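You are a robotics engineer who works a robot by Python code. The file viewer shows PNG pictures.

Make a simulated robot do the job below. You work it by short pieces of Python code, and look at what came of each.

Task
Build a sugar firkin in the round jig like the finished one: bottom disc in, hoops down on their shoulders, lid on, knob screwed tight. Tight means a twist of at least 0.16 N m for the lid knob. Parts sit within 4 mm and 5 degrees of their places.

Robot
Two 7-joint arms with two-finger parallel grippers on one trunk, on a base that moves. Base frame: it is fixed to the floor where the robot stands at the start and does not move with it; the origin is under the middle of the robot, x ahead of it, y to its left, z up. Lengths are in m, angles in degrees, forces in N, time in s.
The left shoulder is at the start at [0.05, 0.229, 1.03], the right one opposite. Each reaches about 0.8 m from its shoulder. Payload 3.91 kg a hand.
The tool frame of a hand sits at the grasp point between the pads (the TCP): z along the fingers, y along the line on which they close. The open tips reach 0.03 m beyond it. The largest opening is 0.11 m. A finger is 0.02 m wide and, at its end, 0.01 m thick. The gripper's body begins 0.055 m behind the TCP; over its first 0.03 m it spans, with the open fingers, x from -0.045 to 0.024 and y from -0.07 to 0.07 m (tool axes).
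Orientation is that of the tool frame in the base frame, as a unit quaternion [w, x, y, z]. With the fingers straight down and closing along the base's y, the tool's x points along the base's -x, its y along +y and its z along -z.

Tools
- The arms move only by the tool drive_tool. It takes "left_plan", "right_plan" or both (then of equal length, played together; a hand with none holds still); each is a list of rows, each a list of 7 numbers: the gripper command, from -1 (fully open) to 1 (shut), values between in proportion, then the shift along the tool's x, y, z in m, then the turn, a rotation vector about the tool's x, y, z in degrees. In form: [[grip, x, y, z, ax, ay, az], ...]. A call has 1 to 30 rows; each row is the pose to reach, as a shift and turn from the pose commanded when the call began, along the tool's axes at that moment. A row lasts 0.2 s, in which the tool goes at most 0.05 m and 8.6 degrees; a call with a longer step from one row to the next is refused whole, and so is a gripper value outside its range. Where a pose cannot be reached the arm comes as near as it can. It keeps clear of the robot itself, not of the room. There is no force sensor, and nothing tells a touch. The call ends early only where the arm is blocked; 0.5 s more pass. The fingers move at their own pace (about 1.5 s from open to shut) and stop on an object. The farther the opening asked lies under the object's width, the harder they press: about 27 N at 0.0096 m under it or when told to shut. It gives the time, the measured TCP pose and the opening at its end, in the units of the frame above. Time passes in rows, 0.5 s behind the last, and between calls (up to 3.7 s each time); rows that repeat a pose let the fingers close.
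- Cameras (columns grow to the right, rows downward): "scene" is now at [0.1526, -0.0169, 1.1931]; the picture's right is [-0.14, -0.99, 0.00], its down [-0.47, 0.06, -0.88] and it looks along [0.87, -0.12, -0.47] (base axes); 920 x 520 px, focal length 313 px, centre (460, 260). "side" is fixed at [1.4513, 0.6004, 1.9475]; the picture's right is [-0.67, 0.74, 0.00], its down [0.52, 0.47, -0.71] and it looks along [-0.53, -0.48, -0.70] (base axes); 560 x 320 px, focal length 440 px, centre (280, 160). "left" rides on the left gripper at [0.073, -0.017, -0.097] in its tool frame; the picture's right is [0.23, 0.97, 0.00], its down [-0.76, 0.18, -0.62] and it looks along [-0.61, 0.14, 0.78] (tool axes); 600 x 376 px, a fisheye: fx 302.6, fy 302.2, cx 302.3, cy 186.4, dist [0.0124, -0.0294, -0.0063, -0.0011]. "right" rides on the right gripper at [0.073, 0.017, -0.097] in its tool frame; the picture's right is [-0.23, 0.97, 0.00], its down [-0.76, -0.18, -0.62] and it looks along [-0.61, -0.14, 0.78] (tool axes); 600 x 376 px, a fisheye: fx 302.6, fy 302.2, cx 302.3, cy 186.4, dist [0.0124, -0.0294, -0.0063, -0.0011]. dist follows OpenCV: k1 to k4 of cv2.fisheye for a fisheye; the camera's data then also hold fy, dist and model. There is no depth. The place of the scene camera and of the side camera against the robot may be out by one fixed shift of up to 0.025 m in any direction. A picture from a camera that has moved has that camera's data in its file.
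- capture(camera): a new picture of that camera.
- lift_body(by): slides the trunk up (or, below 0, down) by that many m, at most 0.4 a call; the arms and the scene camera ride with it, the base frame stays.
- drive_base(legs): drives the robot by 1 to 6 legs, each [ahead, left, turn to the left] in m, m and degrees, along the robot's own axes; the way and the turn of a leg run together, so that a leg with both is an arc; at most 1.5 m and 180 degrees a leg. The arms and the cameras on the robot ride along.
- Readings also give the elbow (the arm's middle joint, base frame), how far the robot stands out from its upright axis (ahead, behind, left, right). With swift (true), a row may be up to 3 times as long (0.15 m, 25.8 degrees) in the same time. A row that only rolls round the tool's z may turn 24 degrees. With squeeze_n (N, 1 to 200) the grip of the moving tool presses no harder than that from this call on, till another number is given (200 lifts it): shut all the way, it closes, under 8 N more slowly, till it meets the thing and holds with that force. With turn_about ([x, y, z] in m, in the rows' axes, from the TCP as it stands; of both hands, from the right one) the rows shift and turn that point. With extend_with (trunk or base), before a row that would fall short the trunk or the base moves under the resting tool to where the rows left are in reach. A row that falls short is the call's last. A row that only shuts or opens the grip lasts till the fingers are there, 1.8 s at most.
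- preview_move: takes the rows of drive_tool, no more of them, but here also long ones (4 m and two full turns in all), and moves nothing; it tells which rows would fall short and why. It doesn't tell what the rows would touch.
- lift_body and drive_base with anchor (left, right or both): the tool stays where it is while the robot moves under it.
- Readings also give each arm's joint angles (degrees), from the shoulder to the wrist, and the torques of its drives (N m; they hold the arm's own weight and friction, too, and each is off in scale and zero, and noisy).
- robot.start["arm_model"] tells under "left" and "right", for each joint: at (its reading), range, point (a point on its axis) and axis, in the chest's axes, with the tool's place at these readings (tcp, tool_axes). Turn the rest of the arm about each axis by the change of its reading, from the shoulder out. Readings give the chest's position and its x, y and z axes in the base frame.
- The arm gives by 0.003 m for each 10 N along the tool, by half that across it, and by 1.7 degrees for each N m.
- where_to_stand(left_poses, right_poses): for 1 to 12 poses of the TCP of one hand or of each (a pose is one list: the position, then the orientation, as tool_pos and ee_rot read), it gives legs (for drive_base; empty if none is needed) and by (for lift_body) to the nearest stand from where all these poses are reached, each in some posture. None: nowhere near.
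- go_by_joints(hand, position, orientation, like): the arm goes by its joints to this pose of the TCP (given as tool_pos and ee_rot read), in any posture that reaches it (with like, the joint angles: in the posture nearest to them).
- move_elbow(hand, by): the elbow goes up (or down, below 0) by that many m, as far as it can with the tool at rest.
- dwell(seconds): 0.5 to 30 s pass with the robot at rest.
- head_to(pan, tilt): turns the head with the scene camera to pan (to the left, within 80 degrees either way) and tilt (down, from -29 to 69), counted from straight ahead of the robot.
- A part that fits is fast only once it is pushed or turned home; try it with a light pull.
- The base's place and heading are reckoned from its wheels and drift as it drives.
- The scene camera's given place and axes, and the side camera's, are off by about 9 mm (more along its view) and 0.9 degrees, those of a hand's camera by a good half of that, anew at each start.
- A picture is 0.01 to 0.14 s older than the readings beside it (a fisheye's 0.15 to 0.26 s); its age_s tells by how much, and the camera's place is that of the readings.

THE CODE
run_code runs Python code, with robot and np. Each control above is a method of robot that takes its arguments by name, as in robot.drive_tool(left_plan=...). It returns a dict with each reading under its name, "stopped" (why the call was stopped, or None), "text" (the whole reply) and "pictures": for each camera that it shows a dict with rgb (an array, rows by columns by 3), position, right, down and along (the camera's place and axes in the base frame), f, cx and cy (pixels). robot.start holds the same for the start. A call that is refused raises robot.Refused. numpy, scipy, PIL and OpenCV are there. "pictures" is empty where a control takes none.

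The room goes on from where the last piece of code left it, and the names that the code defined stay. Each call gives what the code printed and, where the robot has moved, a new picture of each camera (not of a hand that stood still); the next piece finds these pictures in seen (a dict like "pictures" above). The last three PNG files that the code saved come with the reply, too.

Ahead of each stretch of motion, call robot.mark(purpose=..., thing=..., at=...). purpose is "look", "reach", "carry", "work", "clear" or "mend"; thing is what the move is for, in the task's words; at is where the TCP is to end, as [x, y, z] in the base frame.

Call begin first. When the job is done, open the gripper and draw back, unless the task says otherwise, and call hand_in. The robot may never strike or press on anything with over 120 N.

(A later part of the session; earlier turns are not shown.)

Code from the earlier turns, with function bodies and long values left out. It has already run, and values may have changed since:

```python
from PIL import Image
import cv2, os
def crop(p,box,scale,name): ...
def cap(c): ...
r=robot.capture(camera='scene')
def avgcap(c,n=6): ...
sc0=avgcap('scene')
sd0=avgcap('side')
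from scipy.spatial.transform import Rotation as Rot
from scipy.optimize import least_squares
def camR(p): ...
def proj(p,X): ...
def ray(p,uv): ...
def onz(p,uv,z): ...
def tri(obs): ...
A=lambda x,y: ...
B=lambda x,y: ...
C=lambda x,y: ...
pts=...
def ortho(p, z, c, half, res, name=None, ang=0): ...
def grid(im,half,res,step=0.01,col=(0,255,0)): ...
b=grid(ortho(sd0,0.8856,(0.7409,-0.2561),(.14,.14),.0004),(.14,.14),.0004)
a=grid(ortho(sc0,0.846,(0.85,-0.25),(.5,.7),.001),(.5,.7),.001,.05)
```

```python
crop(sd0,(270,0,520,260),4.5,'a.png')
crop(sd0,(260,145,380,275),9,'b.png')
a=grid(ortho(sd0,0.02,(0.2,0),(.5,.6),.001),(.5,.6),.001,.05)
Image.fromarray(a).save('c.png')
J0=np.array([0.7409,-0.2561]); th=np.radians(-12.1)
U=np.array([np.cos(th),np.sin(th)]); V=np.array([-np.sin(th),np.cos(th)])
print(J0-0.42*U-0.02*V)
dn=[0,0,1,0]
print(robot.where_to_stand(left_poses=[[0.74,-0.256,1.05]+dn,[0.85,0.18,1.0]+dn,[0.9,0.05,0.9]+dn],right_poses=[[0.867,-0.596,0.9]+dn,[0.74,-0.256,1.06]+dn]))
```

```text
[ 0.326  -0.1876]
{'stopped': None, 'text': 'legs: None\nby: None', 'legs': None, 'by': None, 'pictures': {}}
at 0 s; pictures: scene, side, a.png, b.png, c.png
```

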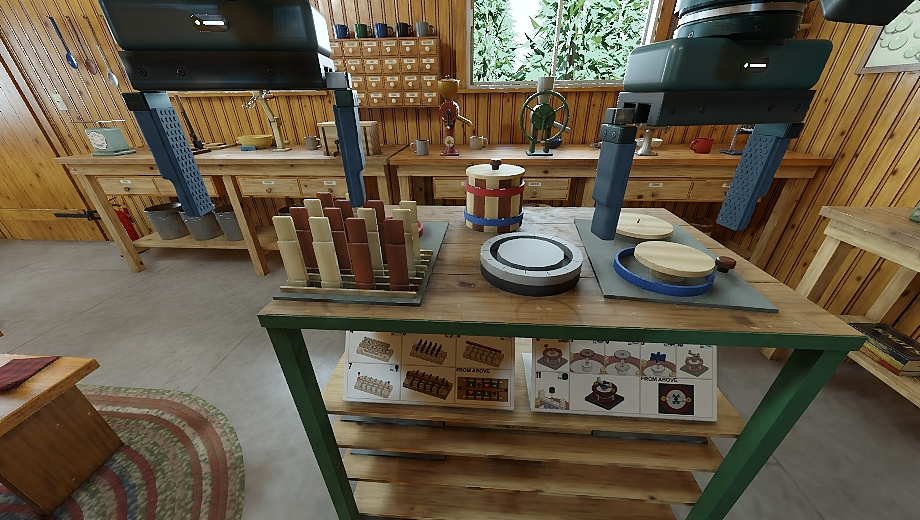

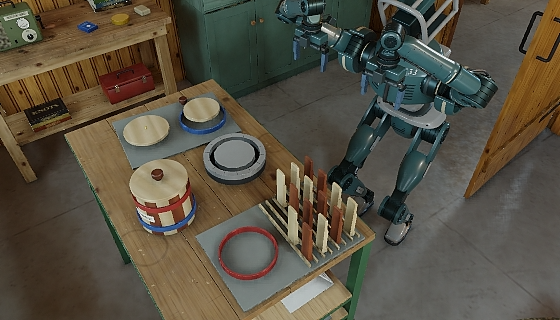

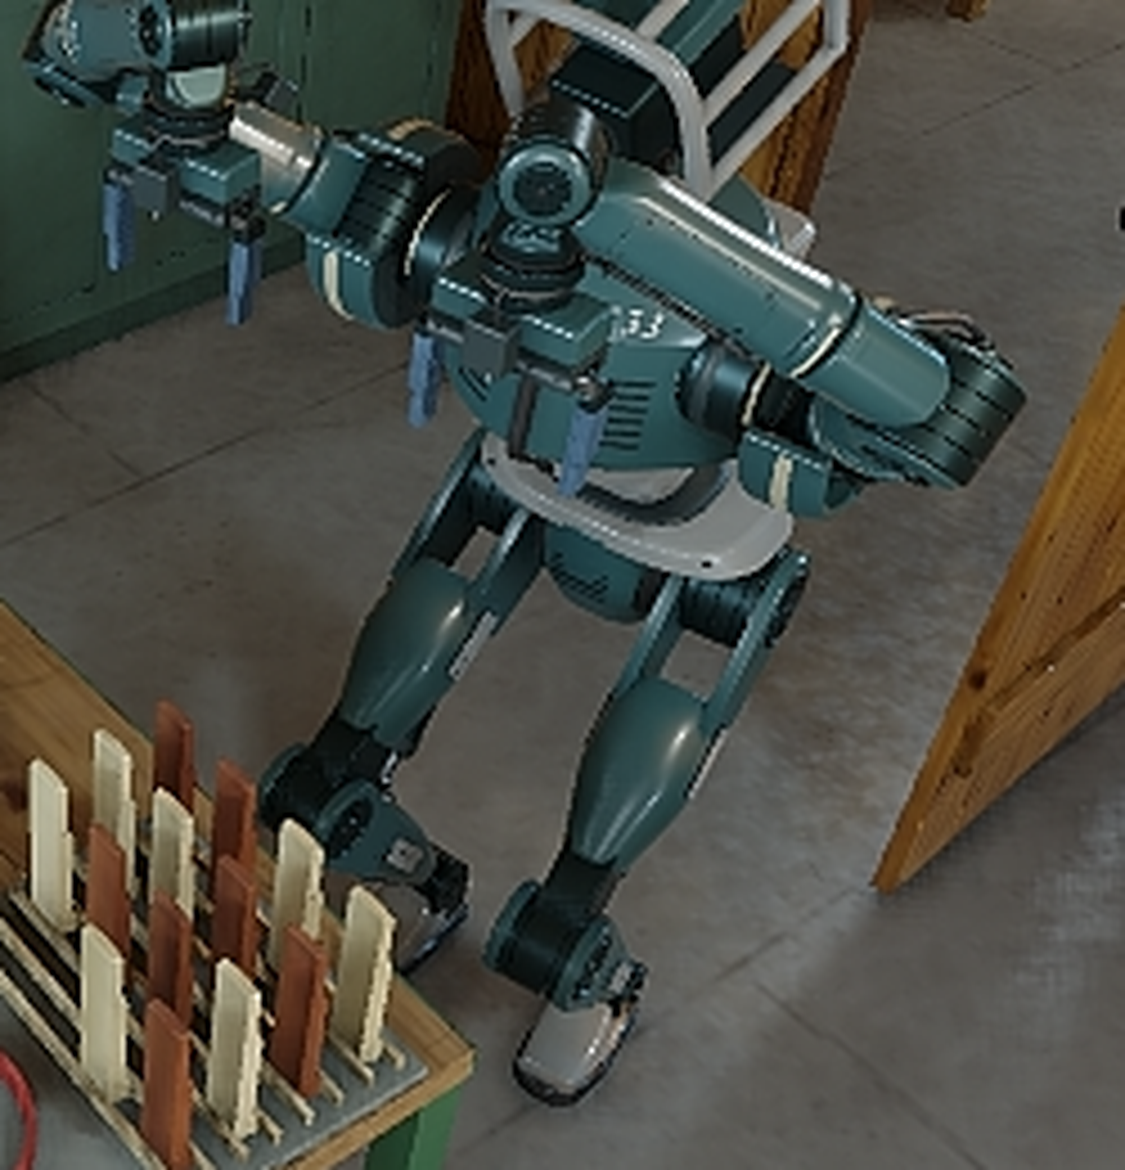

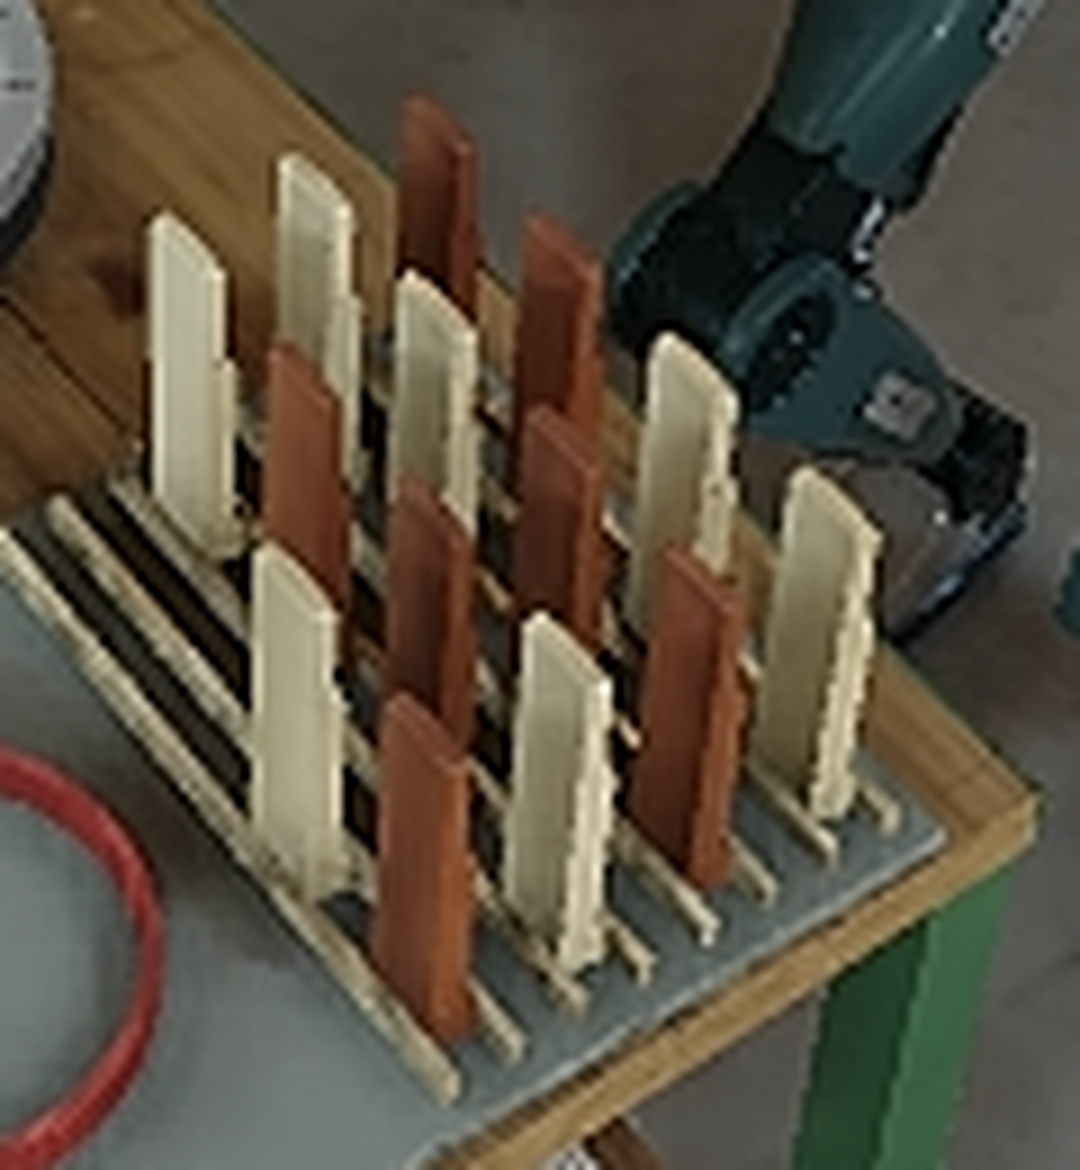

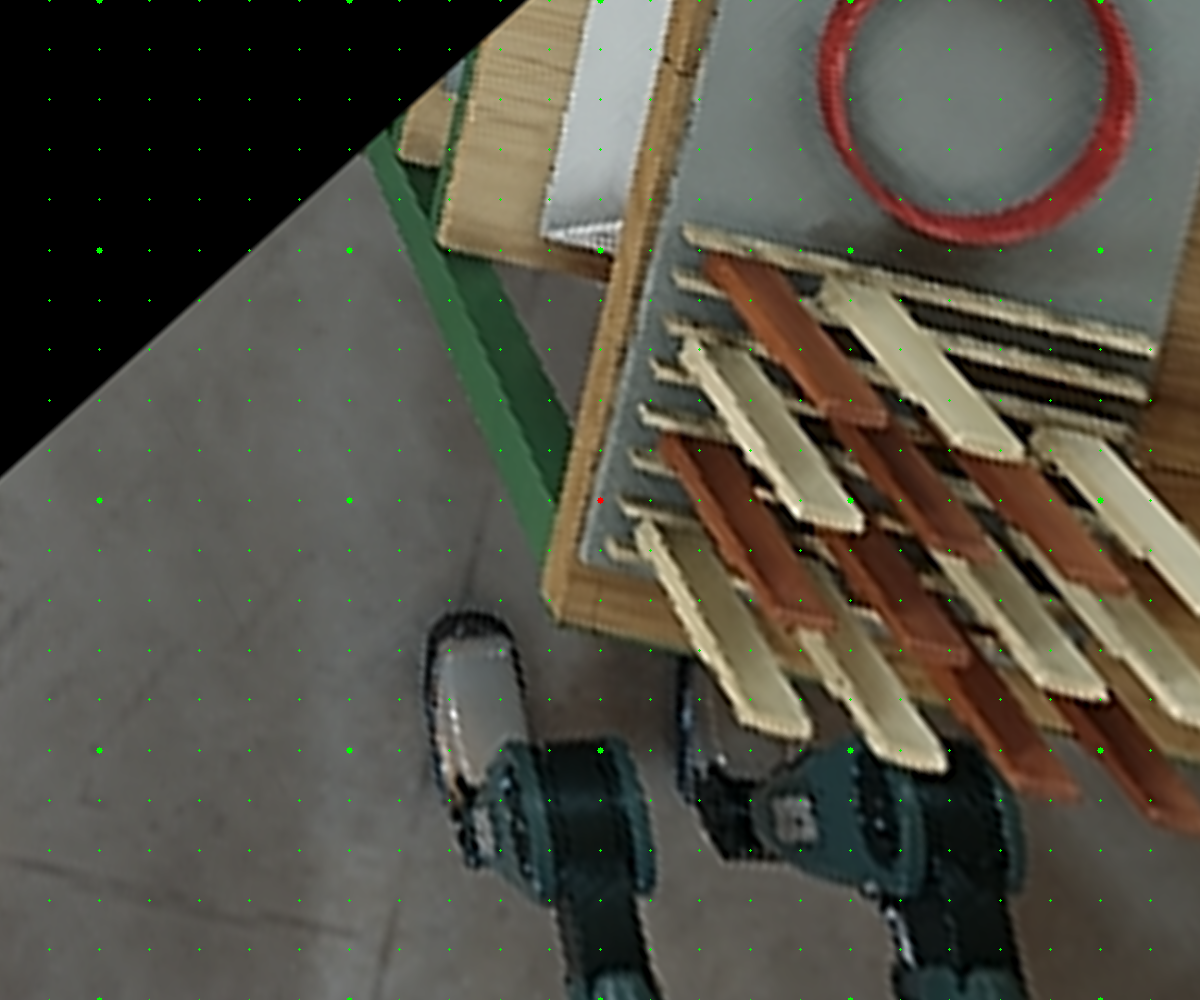

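```python
AM=robot.start['arm_model']
def rod(a,t):
    K=np.array([[0,-a[2],a[1]],[a[2],0,-a[0]],[-a[1],a[0],0]]); return np.eye(3)+np.sin(t)*K+(1-np.cos(t))*K@K
ARM={h:dict(at=np.array(AM[h]['at']),lo=np.array(AM[h]['range'])[:,0],hi=np.array(AM[h]['range'])[:,1],pt=np.array(AM[h]['point']),ax=np.array(AM[h]['axis'])/np.linalg.norm(AM[h]['axis'],axis=1)[:,None],tcp=np.array(AM[h]['tcp']),R=Rot.from_matrix(np.array(AM[h]['tool_axes']).T).as_matrix()) for h in('left','right')}
def fk(h,q,full=False):
    m=ARM[h]; R=np.eye(3); t=np.zeros(3); P=[];Ax=[]
    for i in range(7):
        P.append(R@m['pt'][i]+t); Ax.append(R@m['ax'][i])
        Ri=rod(m['ax'][i],np.radians(q[i]-m['at'][i])); ti=m['pt'][i]-Ri@m['pt'][i]
        t=R@ti+t; R=R@Ri
    if full: return R@m['tcp']+t,R@m['R'],np.array(P),np.array(Ax)
    return R@m['tcp']+t,R@m['R']
def ik(h,p,R,q0,it=80,center=0.0):
    m=ARM[h]; q=np.array(q0,float); mid=(m['lo']+m['hi'])/2; hw=(m['hi']-m['lo'])/2
    for k in range(it):
        x,Rx,P,Ax=fk(h,q,True)
        e=np.r_[p-x,0.2*Rot.from_matrix(R@Rx.T).as_rotvec()]
        Jm=np.vstack([np.cross(Ax,x-P).T,0.2*Ax.T])
        free=np.ones(7)
        for _ in range(3):
            Jf=Jm*free; Ji=Jf.T@np.linalg.inv(Jf@Jf.T+1e-4*np.eye(6)); dq=Ji@e
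            if center and k<it-15:
                g=-((q-mid)/hw)**7*center*free; dq+= g-Ji@(Jf@g)
            qn=q+np.degrees(dq); bad=((qn>m['hi'])&(q>=m['hi']-1e-6))|((qn<m['lo'])&(q<=m['lo']+1e-6))
            if not bad.any(): break
            free[bad]=0
        dq*=min(1,0.3/(np.abs(dq).max()+1e-12))
        q=np.clip(q+np.degrees(dq),m['lo'],m['hi'])
        if np.linalg.norm(e)<1e-5 and not center: break
    return q,np.linalg.norm(e)
def Rdown(yaw):  # yaw 0 = start orientation (camera on the robot's side)
    return Rot.from_euler('z',yaw,degrees=True).as_matrix()@np.diag([-1.,1,-1])
def margin(h,q): m=ARM[h]; return np.minimum(q-m['lo'],m['hi']-q)
# table frame: origin jig centre
for cz in (1.13,1.2,1.28):
  for (ru,rv) in [(-0.42,-0.02),(-0.45,0.0)]:
    print('chest',cz,ru,rv)
    for h,nm,p,yaw in [('left','rack near R',(-.11,.27,.99),90),('left','rack near R up',(-.11,.27,1.19),90),('left','rack farL',(.06,.48,.99),90),('left','rack farL up',(.06,.48,1.19),90),('left','jig far up',(.075,0,1.2),-90),('left','jig R up',(0,-.075,1.2),0),('left','jig farR up',(.05,-.055,1.2),0),('left','jig near',(-.075,0,1.0),90),('left','redhoop',(.166,.26,.88),0),('right','lid',(.193,-.306,.92),0),('right','knob',(0,-.403,.88),0),('right','jig top',(0,0,1.08),0)]:
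        q,e=ik(h,np.array(p)-[ru,rv,cz],Rdown(yaw),ARM[h]['at'],center=0.3)
        print('  ',h,nm,np.round(q),round(e,4))
```

```text
chest 1.13 -0.42 -0.02
   left rack near R [106.  78. -96. 135. -80.  95. -33.] 0.0
   left rack near R up [ 146.   65. -105.  114.  -52.  113.  -36.] 0.0
   left rack farL [ 104.   68. -100.   74.  -86.   94.  -84.] 0.0
   left rack farL up [ 134.   52. -118.   52.  -74.  112.  -94.] 0.0
   left jig far up [ 104.   11.  -63.   82.  -83.  115. -172.] 0.1024
   left jig R up [ 132.   -1. -101.   66.  -47.   98. -115.] 0.0
   left jig farR up [ 129.   -2. -104.   55.  -50.  101. -124.] 0.0
   left jig near [ 112.   20. -100.  114.  -72.   80.    0.] 0.0
   left redhoop [  86.   36.  -95.   63.  -89.   82. -153.] 0.0
   right lid [  90.   31.  -95.   52.  -87.   86. -159.] 0.0
   right knob [  83.   73.  -92.  104.  -94.   82. -149.] 0.0
   right jig top [ 119.   10. -100.   88.  -61.   87. -106.] 0.0
chest 1.13 -0.45 0.0
   left rack near R [108.  71. -99. 129. -80.  92. -32.] 0.0
   left rack near R up [ 144.   59. -107.  109.  -53.  109.  -37.] 0.0
   left rack farL [ 103.   62. -101.   69.  -85.   93.  -84.] 0.0
   left rack farL up [ 129.   45. -117.   44.  -73.  111.  -95.] 0.0
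   left jig far up [ 103.    7.  -62.   77.  -88.  115. -172.] 0.1182
   left jig R up [ 129.   -8. -102.   52.  -49.  101. -121.] 0.0
   left jig farR up [ 125.  -11. -103.   36.  -53.  106. -131.] 0.0
   left jig near [ 111.   16. -101.  105.  -72.   80.   -4.] 0.0
   left redhoop [  86.   28.  -94.   50.  -89.   83. -158.] 0.0
   right lid [  89.   23.  -93.   31.  -88.   87. -172.] 0.0
   right knob [  84.   70.  -93.   95.  -93.   81. -154.] 0.0
   right jig top [ 118.   12. -101.   84.  -62.   88. -111.] 0.0
chest 1.2 -0.42 -0.02
   left rack near R [ 88.  79. -92. 136. -94.  87. -33.] 0.0
   left rack near R up [ 136.   71. -102.  124.  -60.  107.  -34.] 0.0
   left rack farL [ 90.  69. -94.  75. -89.  86. -84.] 0.0
   left rack farL up [ 126.   60. -113.   64.  -79.  106.  -88.] 0.0
   left jig far up [  96.   12.  -64.   88.  -89.  115. -172.] 0.094
   left jig R up [ 125.    3. -100.   77.  -55.   91. -109.] 0.0
   left jig farR up [ 122.    2. -102.   67.  -57.   94. -118.] 0.0
   left jig near [ 100.   20. -102.  115.  -85.   78.    4.] 0.0
   left redhoop [  78.   34.  -94.   58.  -92.   76. -155.] 0.0
   right lid [  82.   29.  -94.   48.  -90.   80. -161.] 0.0
   right knob [  73.   71.  -93.  100.  -99.   72. -149.] 0.0
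   right jig top [ 110.   11. -100.   92.  -71.   83. -102.] 0.0
chest 1.2 -0.45 0.0
   left rack near R [ 91.  71. -95. 130. -93.  86. -31.] 0.0
   left rack near R up [ 134.   64. -105.  119.  -61.  103.  -34.] 0.0
   left rack farL [ 91.  63. -95.  69. -88.  86. -83.] 0.0
   left rack farL up [ 123.   54. -112.   58.  -77.  104.  -88.] 0.0
   left jig far up [ 107.   17.  -82.   80.  -77.  100. -172.] 0.1242
   left jig R up [ 122.   -3. -101.   65.  -56.   93. -114.] 0.0
   left jig farR up [ 119.   -5. -102.   52.  -59.   97. -124.] 0.0
   left jig near [  99.   16. -102.  106.  -84.   79.   -1.] 0.0
   left redhoop [  78.   24.  -93.   43.  -92.   77. -160.] 0.0
   right lid [  82.   21.  -92.   29.  -90.   80. -172.] 0.0034
   right knob [  74.   67.  -93.   91.  -97.   73. -155.] 0.0
   right jig top [ 108.   13. -101.   88.  -72.   84. -108.] 0.0
chest 1.28 -0.42 -0.02
   left rack near R [  69.   76.  -90.  132. -108.   78.  -33.] 0.0
   left rack near R up [119.  76. -99. 132. -72. 100. -33.] 0.0
   left rack farL [ 77.  67. -90.  72. -91.  77. -85.] 0.0
   left rack farL up [ 113.   66. -105.   72.  -83.   99.  -85.] 0.0
   left jig far up [  80.   24.  -60.   88.  -95.  113. -172.] 0.152
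   left jig R up [ 115.    4. -100.   84.  -65.   85. -103.] 0.0
   left jig farR up [ 112.    5. -101.   75.  -66.   88. -112.] 0.0
   left jig near [  86.   19. -103.  112.  -99.   78.    4.] 0.0
   left redhoop [  70.   27.  -94.   46.  -94.   68. -161.] 0.0
   right lid [  74.   24.  -92.   37.  -92.   73. -166.] 0.0
   right knob [  65.   65.  -96.   92. -103.   62. -149.] 0.0
   right jig top [  98.   11. -101.   94.  -83.   80.  -99.] 0.0
chest 1.28 -0.45 0.0
   left rack near R [  73.   69.  -93.  127. -106.   79.  -31.] 0.0
   left rack near R up [ 119.   69. -102.  127.  -72.   96.  -32.] 0.0
   left rack farL [ 78.  60. -91.  66. -91.  78. -84.] 0.0
   left rack farL up [ 112.   60. -105.   66.  -82.   97.  -85.] 0.0
   left jig far up [  90.   24.  -73.   83.  -94.  103. -172.] 0.1652
   left jig R up [ 113.   -1. -100.   73.  -65.   87. -109.] 0.0
   left jig farR up [ 110.   -2. -100.   62.  -67.   90. -118.] 0.0
   left jig near [  86.   15. -103.  104.  -97.   78.   -0.] 0.0
   left redhoop [  70.   15.  -91.   25.  -93.   70. -170.] 0.0
   right lid [  75.   19.  -93.   25.  -90.   71. -172.] 0.0141
   right knob [  66.   62.  -95.   83.  -99.   62. -156.] 0.0
   right jig top [  97.   13. -101.   90.  -83.   81. -105.] 0.0
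at 0 s; pictures: none, as the robot has not moved
```

```python
LAST={}
def upd(r):
    global LAST
    LAST={**LAST,**{k:v for k,v in r.items() if k!='pictures'}}
    return r
upd(robot.start)
tgt=J0-0.41*U-0.02*V; d=tgt-np.array([-0.0016,0.0006])
turn=-11.9; a=np.radians(0.2-turn/2)
leg=np.array([[np.cos(a),-np.sin(a)],[np.sin(a),np.cos(a)]])@d
robot.mark(purpose='reach',thing='bench with the firkin parts',at=[0.63,-0.47,1.32])
r=upd(robot.lift_body(by=0.19)); print(r['text'])
r=upd(robot.drive_base(legs=[[float(leg[0]),float(leg[1]),turn]])); print(r['text'])
r=upd(robot.head_to(pan=0,tilt=58)); print(r['text'])
```

```text
time_s: 2.9
left_tool_pos: [0.4029, 0.1031, 1.3453]
left_ee_rot: [0.0, -0.001, 1.0, 0.0]
left_width: 0.11
left_joint angles: [127.5, 24.5, -83.5, 80.7, -57.1, 115.2, -114.1]
left_joint torques: [12.41, 0.08, 6.29, -2.13, 0.09, 0.08, -0.15]
left_elbow: [0.2796, 0.3397, 1.3972]
right_tool_pos: [0.3576, -0.2156, 1.3218]
right_ee_rot: [0.0, 0.0, 1.0, 0.0]
right_width: 0.1099
right_joint angles: [132.6, 47.1, -88.7, 99.9, -53.2, 115.2, -118.3]
right_joint torques: [9.97, -3.57, 5.51, -2.13, 0.19, 0.03, 0.1]
right_elbow: [0.2164, -0.4425, 1.3696]
trunk travel left (down, up): [-0.44, 0.063]
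robot x, y, heading: [-0.0016, 0.0006, -0.2]
stands out: [0.449, 0.295, 0.404, 0.505]
chest position: [0.0008, -0.0003, 1.2201]
chest axes: [[1.0, 0.0, -0.0001], [0.0, 1.0, 0.0], [0.0001, 0.0, 1.0]]
head pan, tilt: [-7.8, 28.1]
time_s: 9.8
left_tool_pos: [0.7003, -0.1165, 1.3467]
left_ee_rot: [-0.001, 0.082, 0.997, 0.0]
left_width: 0.11
left_joint angles: [127.6, 24.4, -83.5, 80.6, -57.1, 115.2, -114.1]
left_joint torques: [11.63, 0.26, 6.34, -2.04, -0.01, 0.01, -0.08]
left_elbow: [0.6184, 0.1388, 1.397]
right_tool_pos: [0.6008, -0.4226, 1.3221]
right_ee_rot: [-0.001, 0.082, 0.997, 0.0]
right_width: 0.1099
right_joint angles: [132.7, 47.0, -88.6, 99.8, -53.1, 115.2, -118.3]
right_joint torques: [9.64, -3.18, 5.16, -1.82, 0.12, -0.07, 0.13]
right_elbow: [0.4259, -0.6204, 1.3727]
trunk travel left (down, up): [-0.439, 0.064]
robot x, y, heading: [0.2849, -0.1521, -9.4]
stands out: [0.449, 0.295, 0.404, 0.505]
chest position: [0.2852, -0.1508, 1.2201]
chest axes: [[0.9862, -0.1654, 0.0], [0.1654, 0.9862, 0.0], [0.0, 0.0, 1.0]]
head pan, tilt: [-7.8, 28.1]
stopped in leg 1: the robot was blocked (the scanner: something stands in the base's way); the commanded pose is now the measured one
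time_s: 11.2
left_tool_pos: [0.7003, -0.1165, 1.3467]
left_ee_rot: [-0.001, 0.082, 0.997, 0.0]
left_width: 0.11
left_joint angles: [127.6, 24.4, -83.5, 80.6, -57.1, 115.2, -114.1]
left_joint torques: [11.59, 0.48, 6.28, -1.85, -0.04, 0.01, -0.1]
left_elbow: [0.6184, 0.1388, 1.397]
right_tool_pos: [0.6008, -0.4226, 1.3221]
right_ee_rot: [-0.001, 0.082, 0.997, 0.0]
right_width: 0.1099
right_joint angles: [132.7, 47.0, -88.6, 99.8, -53.1, 115.2, -118.3]
right_joint torques: [9.67, -3.15, 5.26, -1.74, 0.1, -0.11, 0.08]
right_elbow: [0.4259, -0.6204, 1.3727]
trunk travel left (down, up): [-0.439, 0.064]
robot x, y, heading: [0.2849, -0.1521, -9.4]
stands out: [0.449, 0.295, 0.404, 0.505]
chest position: [0.2852, -0.1508, 1.2201]
chest axes: [[0.9862, -0.1654, 0.0], [0.1654, 0.9862, 0.0], [0.0, 0.0, 1.0]]
head pan, tilt: [0.0, 57.9]
at 11 s; pictures: scene, right, left, side
```

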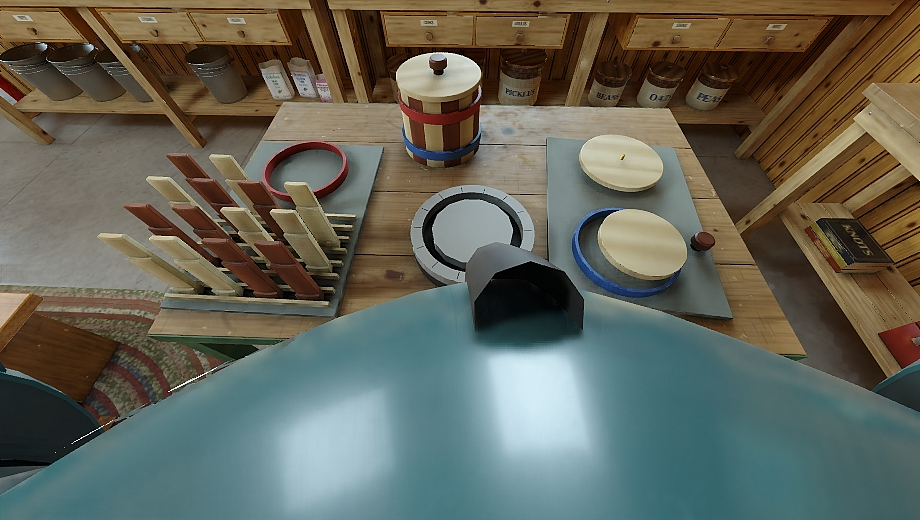

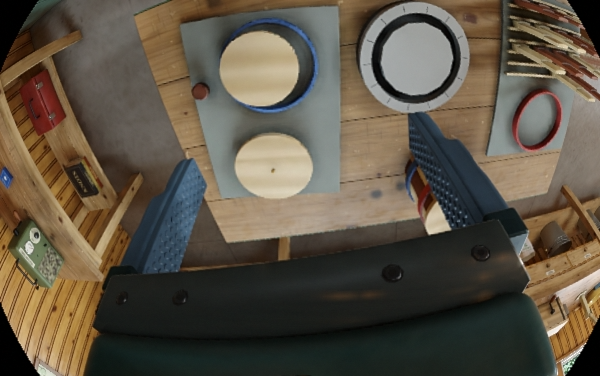

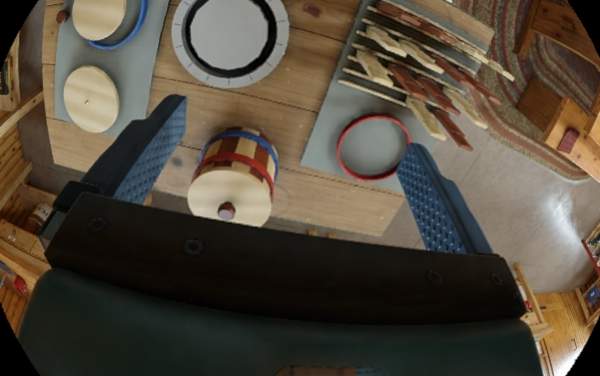

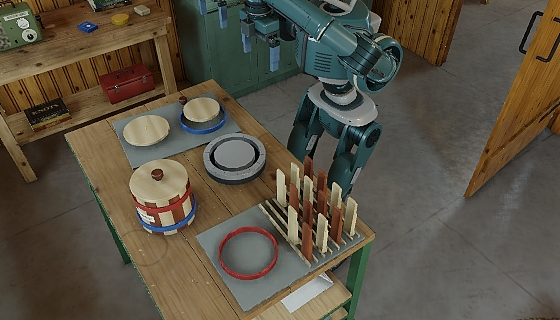

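```python
P1={c:avgcap(c,6) for c in('scene','left','right','side')}
for c in P1: print(c,{k:v for k,v in P1[c].items() if k!='rgb'})
print('side change on bench',np.abs(P1['side']['rgb'][130:300,80:260].astype(int)-sd0['rgb'][130:300,80:260]).mean())
crop(P1['scene'],(85,130,390,325),4.5,'a.png')
crop(P1['scene'],(380,40,560,290),4.5,'b.png')
crop(P1['right'],(170,0,490,210),4.5,'c.png')
```

```text
scene noise 0.6608696799074802
left noise 2.445258943389472
right noise 2.403392802213745
side noise 0.659775070799938
scene {'position': array([ 0.4018, -0.1705,  1.3256]), 'right': array([-0.1657, -0.9862,  0.    ]), 'down': array([-0.8359,  0.1404, -0.5307]), 'along': array([ 0.5233, -0.0879, -0.8476]), 'f': 312.7, 'cx': 460.0, 'cy': 260.0, 'age_s': 0.034}
left {'position': array([ 0.626 , -0.1217,  1.4424]), 'right': array([-0.0636,  0.998 , -0.0026]), 'down': array([0.7804, 0.0513, 0.6232]), 'along': array([ 0.6221,  0.0377, -0.7821]), 'f': 302.6, 'cx': 302.3, 'cy': 186.4, 'fy': 302.2, 'dist': array([ 0.0124, -0.0294, -0.0063, -0.0011]), 'model': 'fisheye', 'age_s': 0.22}
right {'position': array([ 0.5316, -0.3935,  1.4194]), 'right': array([0.3851, 0.9228, 0.0011]), 'down': array([ 0.7213, -0.3016,  0.6235]), 'along': array([ 0.5758, -0.2393, -0.7818]), 'f': 302.6, 'cx': 302.3, 'cy': 186.4, 'fy': 302.2, 'dist': array([ 0.0124, -0.0294, -0.0063, -0.0011]), 'model': 'fisheye', 'age_s': 0.221}
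side {'position': array([1.4514, 0.6004, 1.9475]), 'right': array([-0.6716,  0.7409,  0.    ]), 'down': array([ 0.5211,  0.4724, -0.7108]), 'along': array([-0.5266, -0.4774, -0.7034]), 'f': 439.6, 'cx': 280.0, 'cy': 160.0, 'age_s': 0.126}
side change on bench 1.3430610021786493
at 11 s; pictures: a.png, b.png, c.png
```

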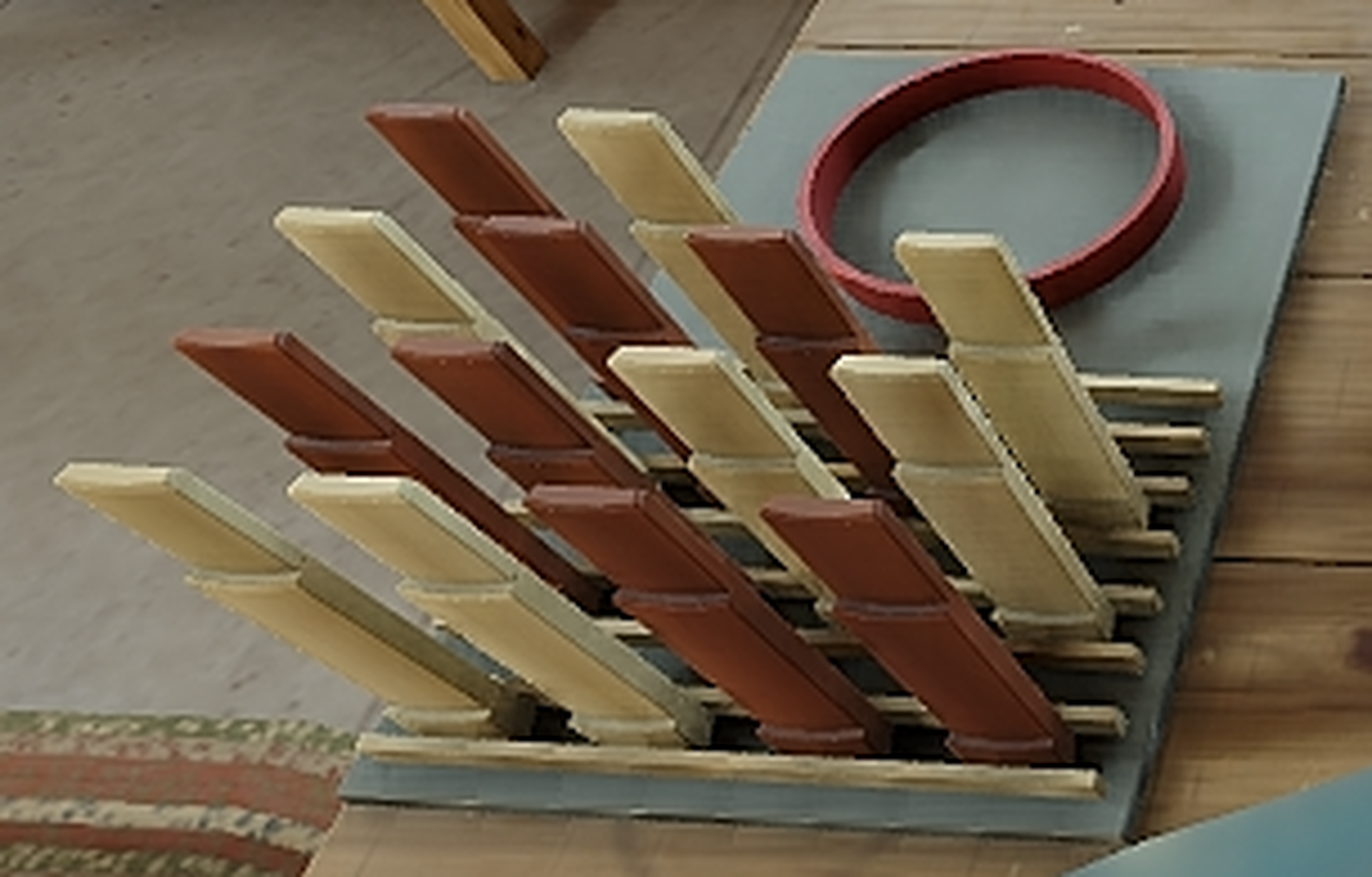

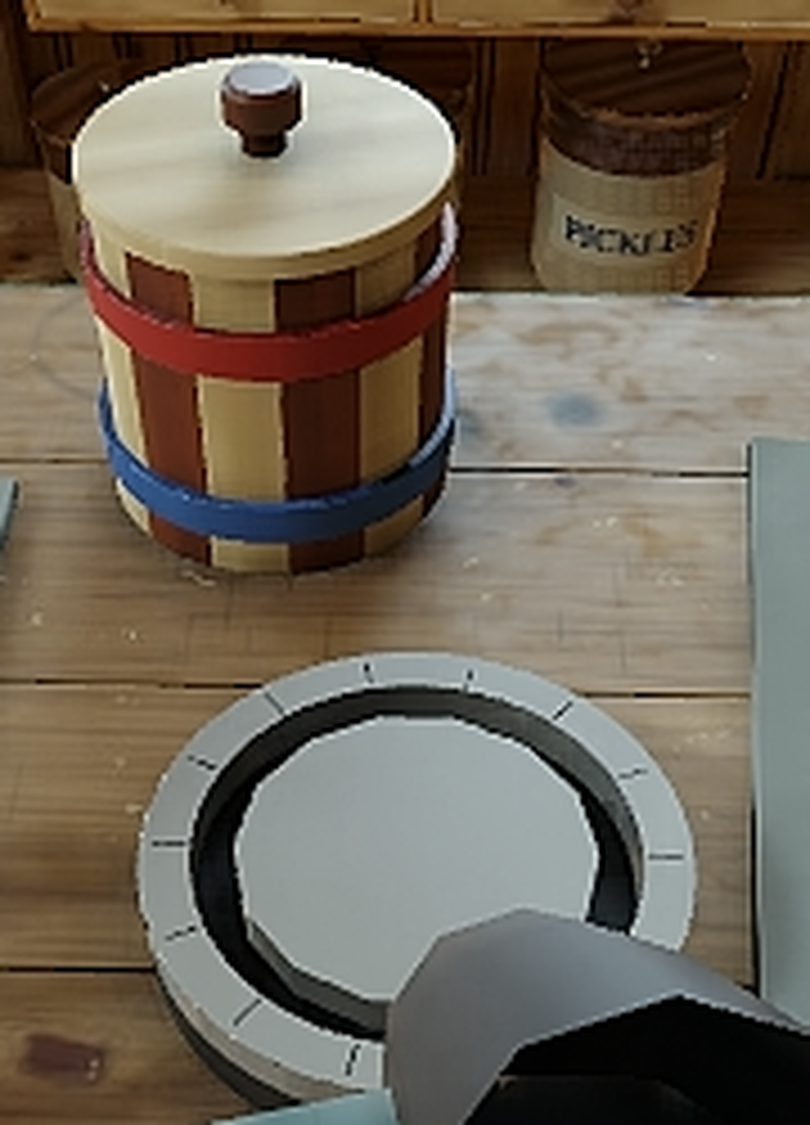

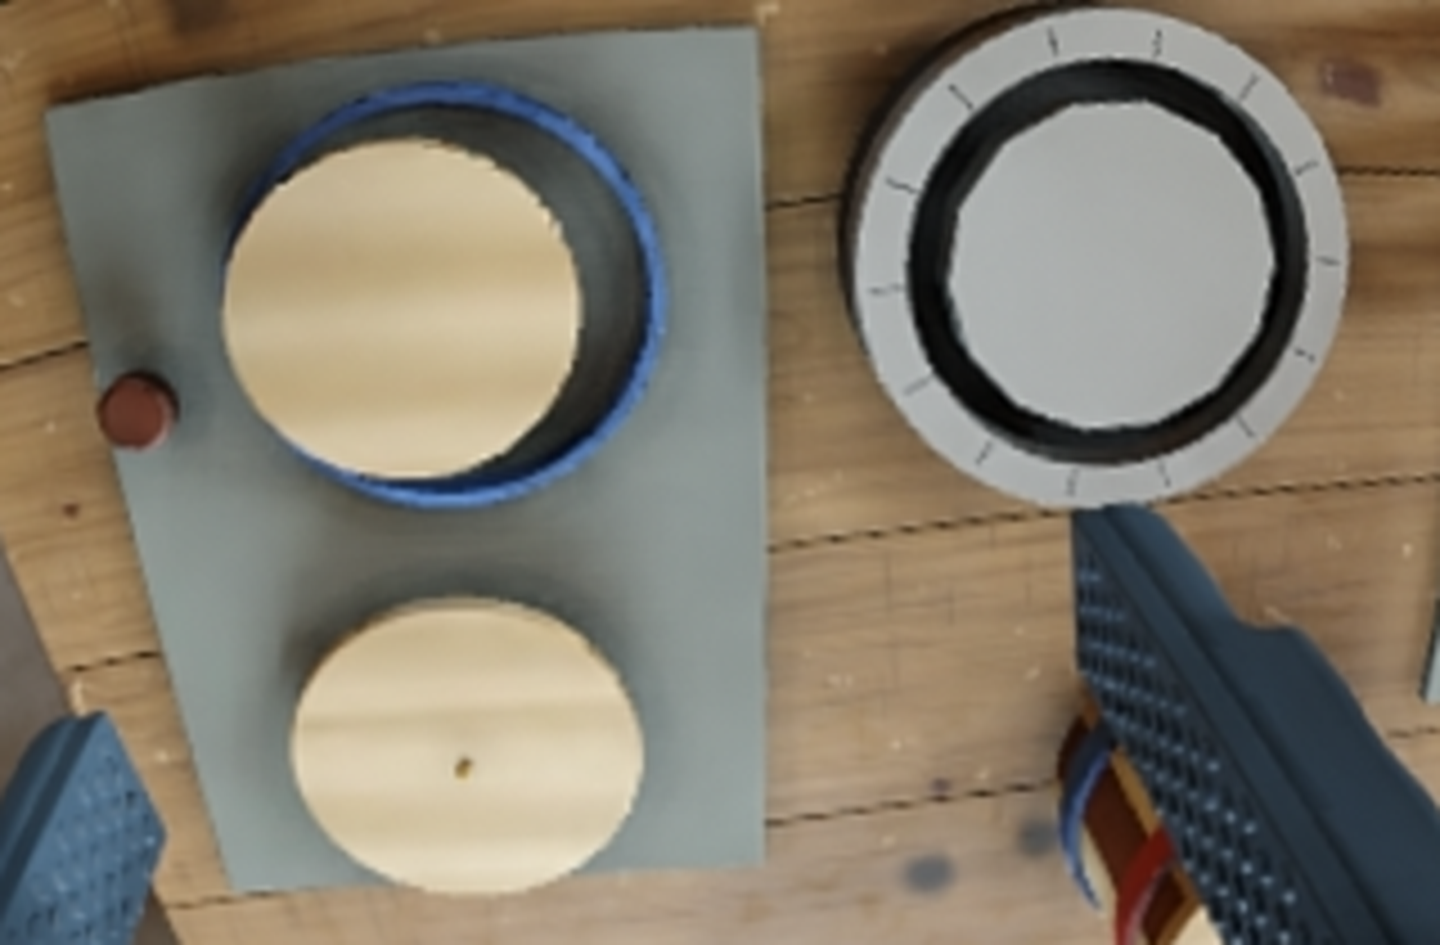

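```python
from scipy.ndimage import map_coordinates, gaussian_filter
import pickle
CORR={c:np.zeros(6) for c in('scene','left','right','side')}  # mount error in camera axes: shift, rotvec
def fix(p,corr=None):
    c=CORR[p['cam']] if corr is None else corr
    R=camR(p); q=dict(p); R2=R@Rot.from_rotvec(c[3:]).as_matrix(); pos=p['position']+R@c[:3]
    q['position']=pos; q['right'],q['down'],q['along']=R2.T
    return q
for c in P1: P1[c]['cam']=c
sc0['cam']='scene'; sd0['cam']='side'
def off(p): return 0.0 if p.get('model')=='fisheye' else 0.5
def sample(p,uv,img=None):
    im=p['rgb'].astype(float) if img is None else img
    uv=uv-off(p); sh=uv.shape[:-1]; u=uv.reshape(-1,2)
    return np.stack([map_coordinates(im[...,k],[u[:,1],u[:,0]],order=1,mode='nearest') for k in range(3)],-1).reshape(*sh,3)
def edges(p,X,T,w=3.0,thr=8,sign=None,sig=0.7):
    """X model points, T tangents -> edge pixel, normal, ok"""
    uv=proj(p,X); t=proj(p,X+1e-4*T)-uv; t/=np.linalg.norm(t,axis=1)[:,None]; n=np.c_[t[:,1],-t[:,0]]
    s=np.arange(-w-1,w+1.01,0.1)
    im=gaussian_filter(p['rgb'].astype(float),(sig,sig,0))
    prof=np.mean([sample(p,uv[:,None]+s[None,:,None]*n[:,None]+k*t[:,None],im) for k in(-1,0,1)],0)
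    g3=(prof[:,10:]-prof[:,:-10]); ss=s[5:-5]
    g=np.linalg.norm(g3,axis=2) if sign is None else np.maximum(sign*g3.sum(2)/1.73,0)
    i=g.argmax(1); gm=g.max(1); d=np.zeros(len(X))
    for k in range(len(X)):
        a=max(0,i[k]-7); b=min(len(ss),i[k]+8); ww=np.maximum(g[k,a:b]-0.7*gm[k],0)+1e-12; d[k]=(ww*ss[a:b]).sum()/ww.sum()
    H,W=p['rgb'].shape[:2]
    ok=(gm>thr)&(i>2)&(i<len(ss)-3)&(uv[:,0]>3)&(uv[:,0]<W-4)&(uv[:,1]>3)&(uv[:,1]<H-4)
    return uv+d[:,None]*n,n,ok
def circ(c,r,a): a=np.asarray(a,float); return np.c_[c[0]+r*np.cos(a),c[1]+r*np.sin(a),np.full(len(a),c[2])]
def ctan(a): return np.c_[-np.sin(a),np.cos(a),0*a]
def overlay(p,curves,box,scale,name=None,dots=None):
    im=np.array(Image.fromarray(p['rgb']).crop(box).resize((int((box[2]-box[0])*scale),int((box[3]-box[1])*scale)),Image.BICUBIC))
    o=0.5-off(p)
    for i,X in enumerate(curves):
        uv=(proj(p,X)+o-box[:2])*scale-0.5
        cv2.polylines(im,[np.round(uv*16).astype(np.int32)],False,(0,255,0),1,cv2.LINE_AA,4)
    if dots is not None:
        for u in dots: cv2.circle(im,tuple(np.round(((np.array(u)+o-box[:2])*scale-0.5)*16).astype(int)),24,(255,0,255),-1,cv2.LINE_AA,4)
    if name: Image.fromarray(im).save(name)
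    return im
RR=lambda x,y:(170+x/4.5-.5,y/4.5-.5)
for nm,o in {'stud':[(P1['right'],RR(462,770)),(P1['left'],(86,102)),(P1['scene'],(623.5,155.5))],
 'jig':[(P1['right'],RR(1113,266)),(P1['left'],(229,29)),(P1['scene'],(472.5,228.5))],
 'knob':[(P1['right'],RR(133,412)),(P1['left'],(61,16.5)),(P1['scene'],(705,239))],
 'mknob':[(P1['left'],(226.5,213)),(P1['scene'],(438,57.5))]}.items(): print(nm,tri(o))
crop(P1['left'],(30,0,520,240),3,'a.png'); crop(P1['scene'],(535,120,745,325),6,'b.png')
```

```text
stud (array([ 0.8439, -0.5856,  0.9104]), [array([ 2.3, -0.7]), array([2.2, 1.1]), array([ 6.1, -0.2])])
jig (array([ 0.7174, -0.2479,  0.9046]), [array([ 1.6, -2.6]), array([-1.1,  3.3]), array([1.7, 1.2])])
knob (array([ 0.6316, -0.6349,  0.9022]), [array([ 3.1, -0.7]), array([1. , 1.5]), array([7.5, 1.4])])
mknob (array([ 1.0202, -0.237 ,  1.0375]), [array([ 2. , -0.4]), array([ 1.9, -1. ])])
at 11 s; pictures: a.png, b.png
```

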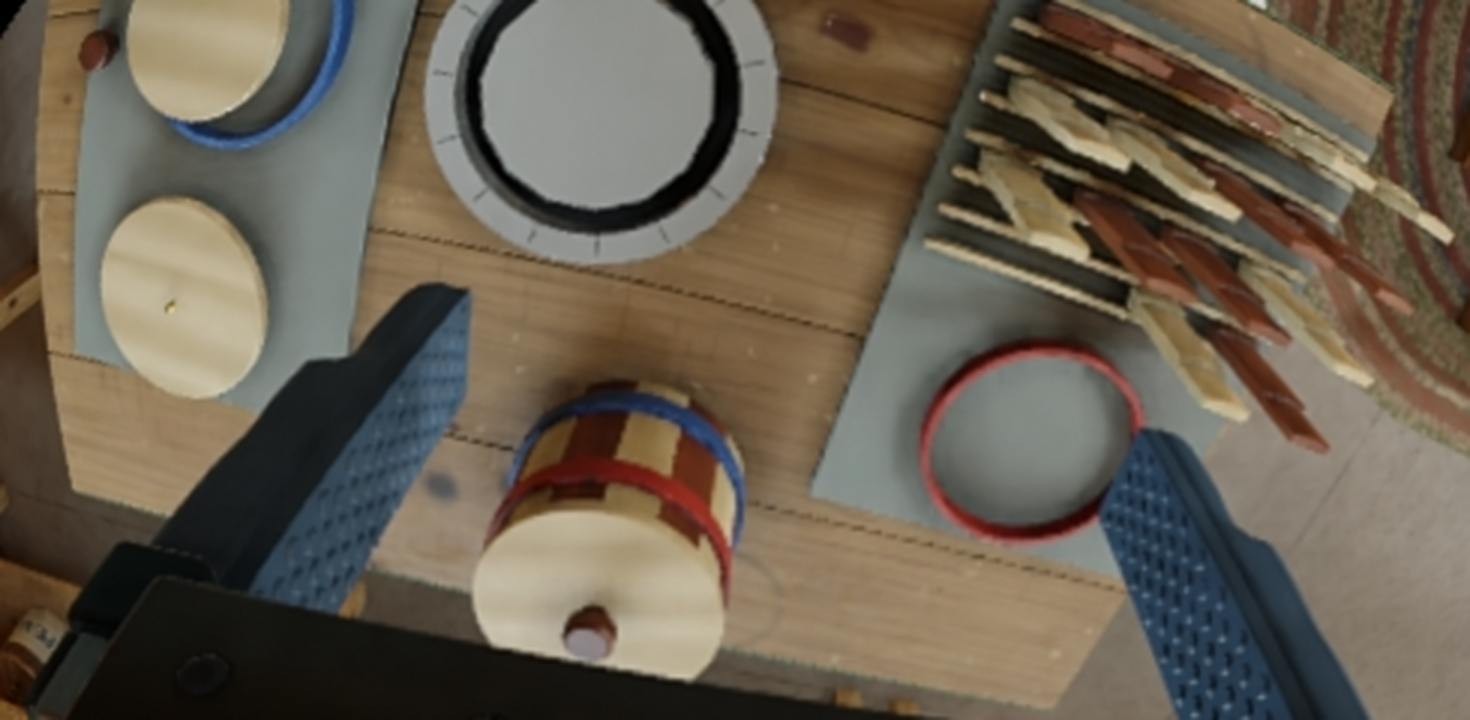

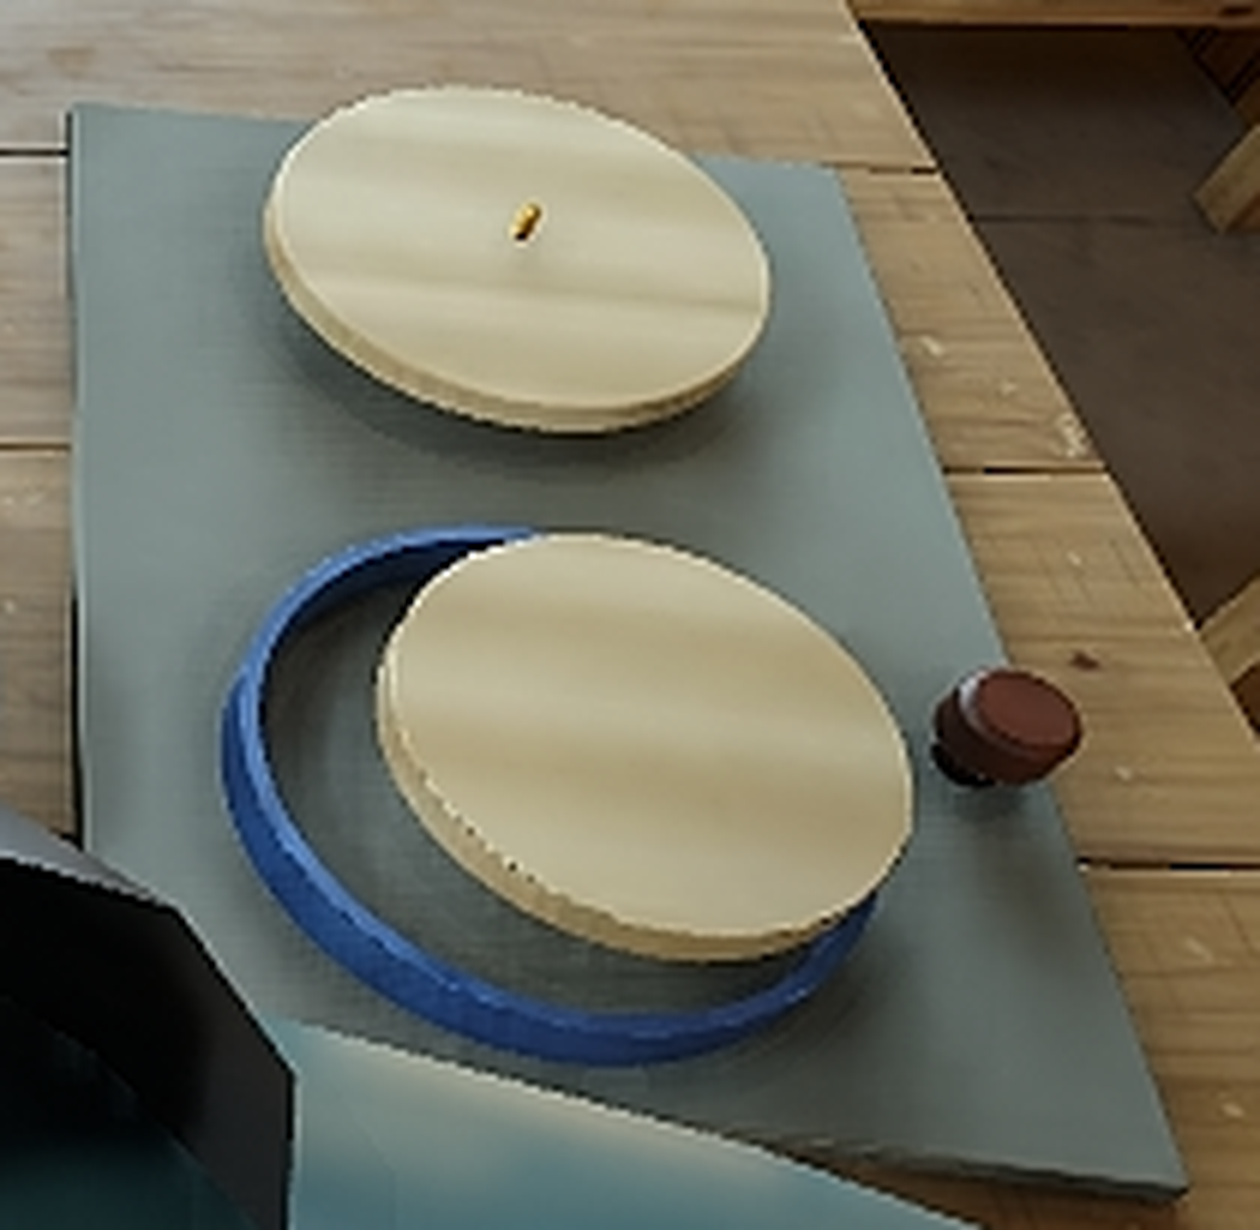

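```python
def fitc(XY):
    f=lambda x:np.hypot(XY[:,0]-x[0],XY[:,1]-x[1])-x[2]
    c=XY.mean(0); s=least_squares(f,[c[0],c[1],np.hypot(*(XY-c).T).mean()],loss='soft_l1',f_scale=0.0005); return s.x,f(s.x)
def ringpix(p,c,r,arcs=((0,360),),w=3,thr=10,sign=None,n=3,step=3,cut=0.0015,fixr=False):
    a=np.radians(np.concatenate([np.arange(s,e,step) for s,e in arcs])); c=np.array(c,float)
    for k in range(n):
        uv,nn,ok=edges(p,circ(c,r,a),ctan(a),w if k==0 else min(w,1.5),thr,sign)
        uv=uv[ok]; XY=onz(p,uv,c[2])[:,:2]
        x,res=fitc(XY); c[:2]=x[:2]; r=x[2]
    return uv[np.abs(res)<cut],c,r,res[np.abs(res)<cut].std()
def ring3(p,pts,z,**k):
    x,_=fitc(onz(p,pts,z)[:,:2]); return ringpix(p,[x[0],x[1],z],x[2],**k)
LL=lambda x,y:(30+x/3-.5,y/3-.5); SB=lambda x,y:(535+x/6,120+y/6); SJ=lambda x,y:(380+x/4.5,40+y/4.5); SR=lambda x,y:(85+x/4.5,130+y/4.5)
RING=[] # (name,pic,uv)
def addring(nm,p,pts,z,**k):
    uv,c,r,s=ring3(fix(p),pts,z,**k); RING.append((nm,p,uv)); print(nm,p['cam'],len(uv),c,round(r,4),round(s,5))
R_,L_,S_=P1['right'],P1['left'],P1['scene']
zj=0.9
addring('jigO',R_,[RR(1100,8),RR(1349,260),RR(855,270),RR(1000,490)],zj,arcs=((15,320),),w=2)
addring('jigI',R_,[RR(1110,60),RR(1308,260),RR(907,270),RR(1110,464)],zj,w=2)
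addring('jigO',L_,[LL(426,90),LL(778,90),LL(600,264)],zj,arcs=((-120,95),),w=2)
addring('jigI',L_,[LL(455,90),LL(741,90),LL(600,233)],zj,arcs=((-130,110),),w=2)
addring('jigO',S_,[SJ(415,653),SJ(696,860),SJ(140,850)],zj,arcs=((-110,80),),w=2)
addring('jigI',S_,[SJ(415,686),SJ(645,860),SJ(190,860),SJ(360,1036)],zj,arcs=((-115,155),),w=2)
addring('disc',R_,[RR(400,140),RR(582,300),RR(222,310),RR(410,479)],0.912,w=2)
addring('disc',L_,[LL(127,40),LL(190,121),LL(288,10)],0.912,arcs=((-130,10),),w=2)
addring('disc',S_,[SB(600,534),SB(912,790),SB(390,680),SB(720,935)],0.912,arcs=((-170,40),),w=2)
addring('lid',R_,[RR(460,612),RR(644,750),RR(291,750),RR(470,895)],0.905,arcs=((-100,75),),w=2)
addring('lid',L_,[LL(101,280),LL(210,398),LL(262,310),LL(160,202)],0.905,arcs=((-140,20),),w=2)
addring('lid',S_,[SB(460,87),SB(770,280),SB(272,210),SB(600,410)],0.905,arcs=((-120,35),),w=2)
ims=[overlay(p,[],b,s,dots=np.vstack([uv for nm,q,uv in RING if q is p])) for p,b,s in((R_,(200,0,490,210),3),(L_,(40,0,310,210),3),(S_,(400,100,710,310),3))]
Image.fromarray(np.hstack(ims[:2])).save('a.png'); Image.fromarray(ims[2]).save('b.png')
```

```text
jigO right 94 [ 0.7252 -0.2495  0.9   ] 0.1077 0.00031
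jigI right 119 [ 0.7251 -0.2492  0.9   ] 0.0874 0.00034
jigO left 71 [ 0.7183 -0.2504  0.9   ] 0.1087 0.00042
jigI left 76 [ 0.7179 -0.2506  0.9   ] 0.0882 0.00028
jigO scene 63 [ 0.7218 -0.2459  0.9   ] 0.1058 0.00027
jigI scene 90 [ 0.7227 -0.2462  0.9   ] 0.0858 0.00028
disc right 120 [ 0.64   -0.5199  0.912 ] 0.0692 0.00053
disc left 41 [ 0.6327 -0.5225  0.912 ] 0.0705 0.00032
disc scene 70 [ 0.645  -0.5123  0.912 ] 0.0671 0.00033
lid right 59 [ 0.8429 -0.5895  0.905 ] 0.082 0.00034
lid left 54 [ 0.8409 -0.5899  0.905 ] 0.0818 0.00029
lid scene 52 [ 0.8403 -0.5692  0.905 ] 0.0789 0.00043
at 11 s; pictures: a.png, b.png
```

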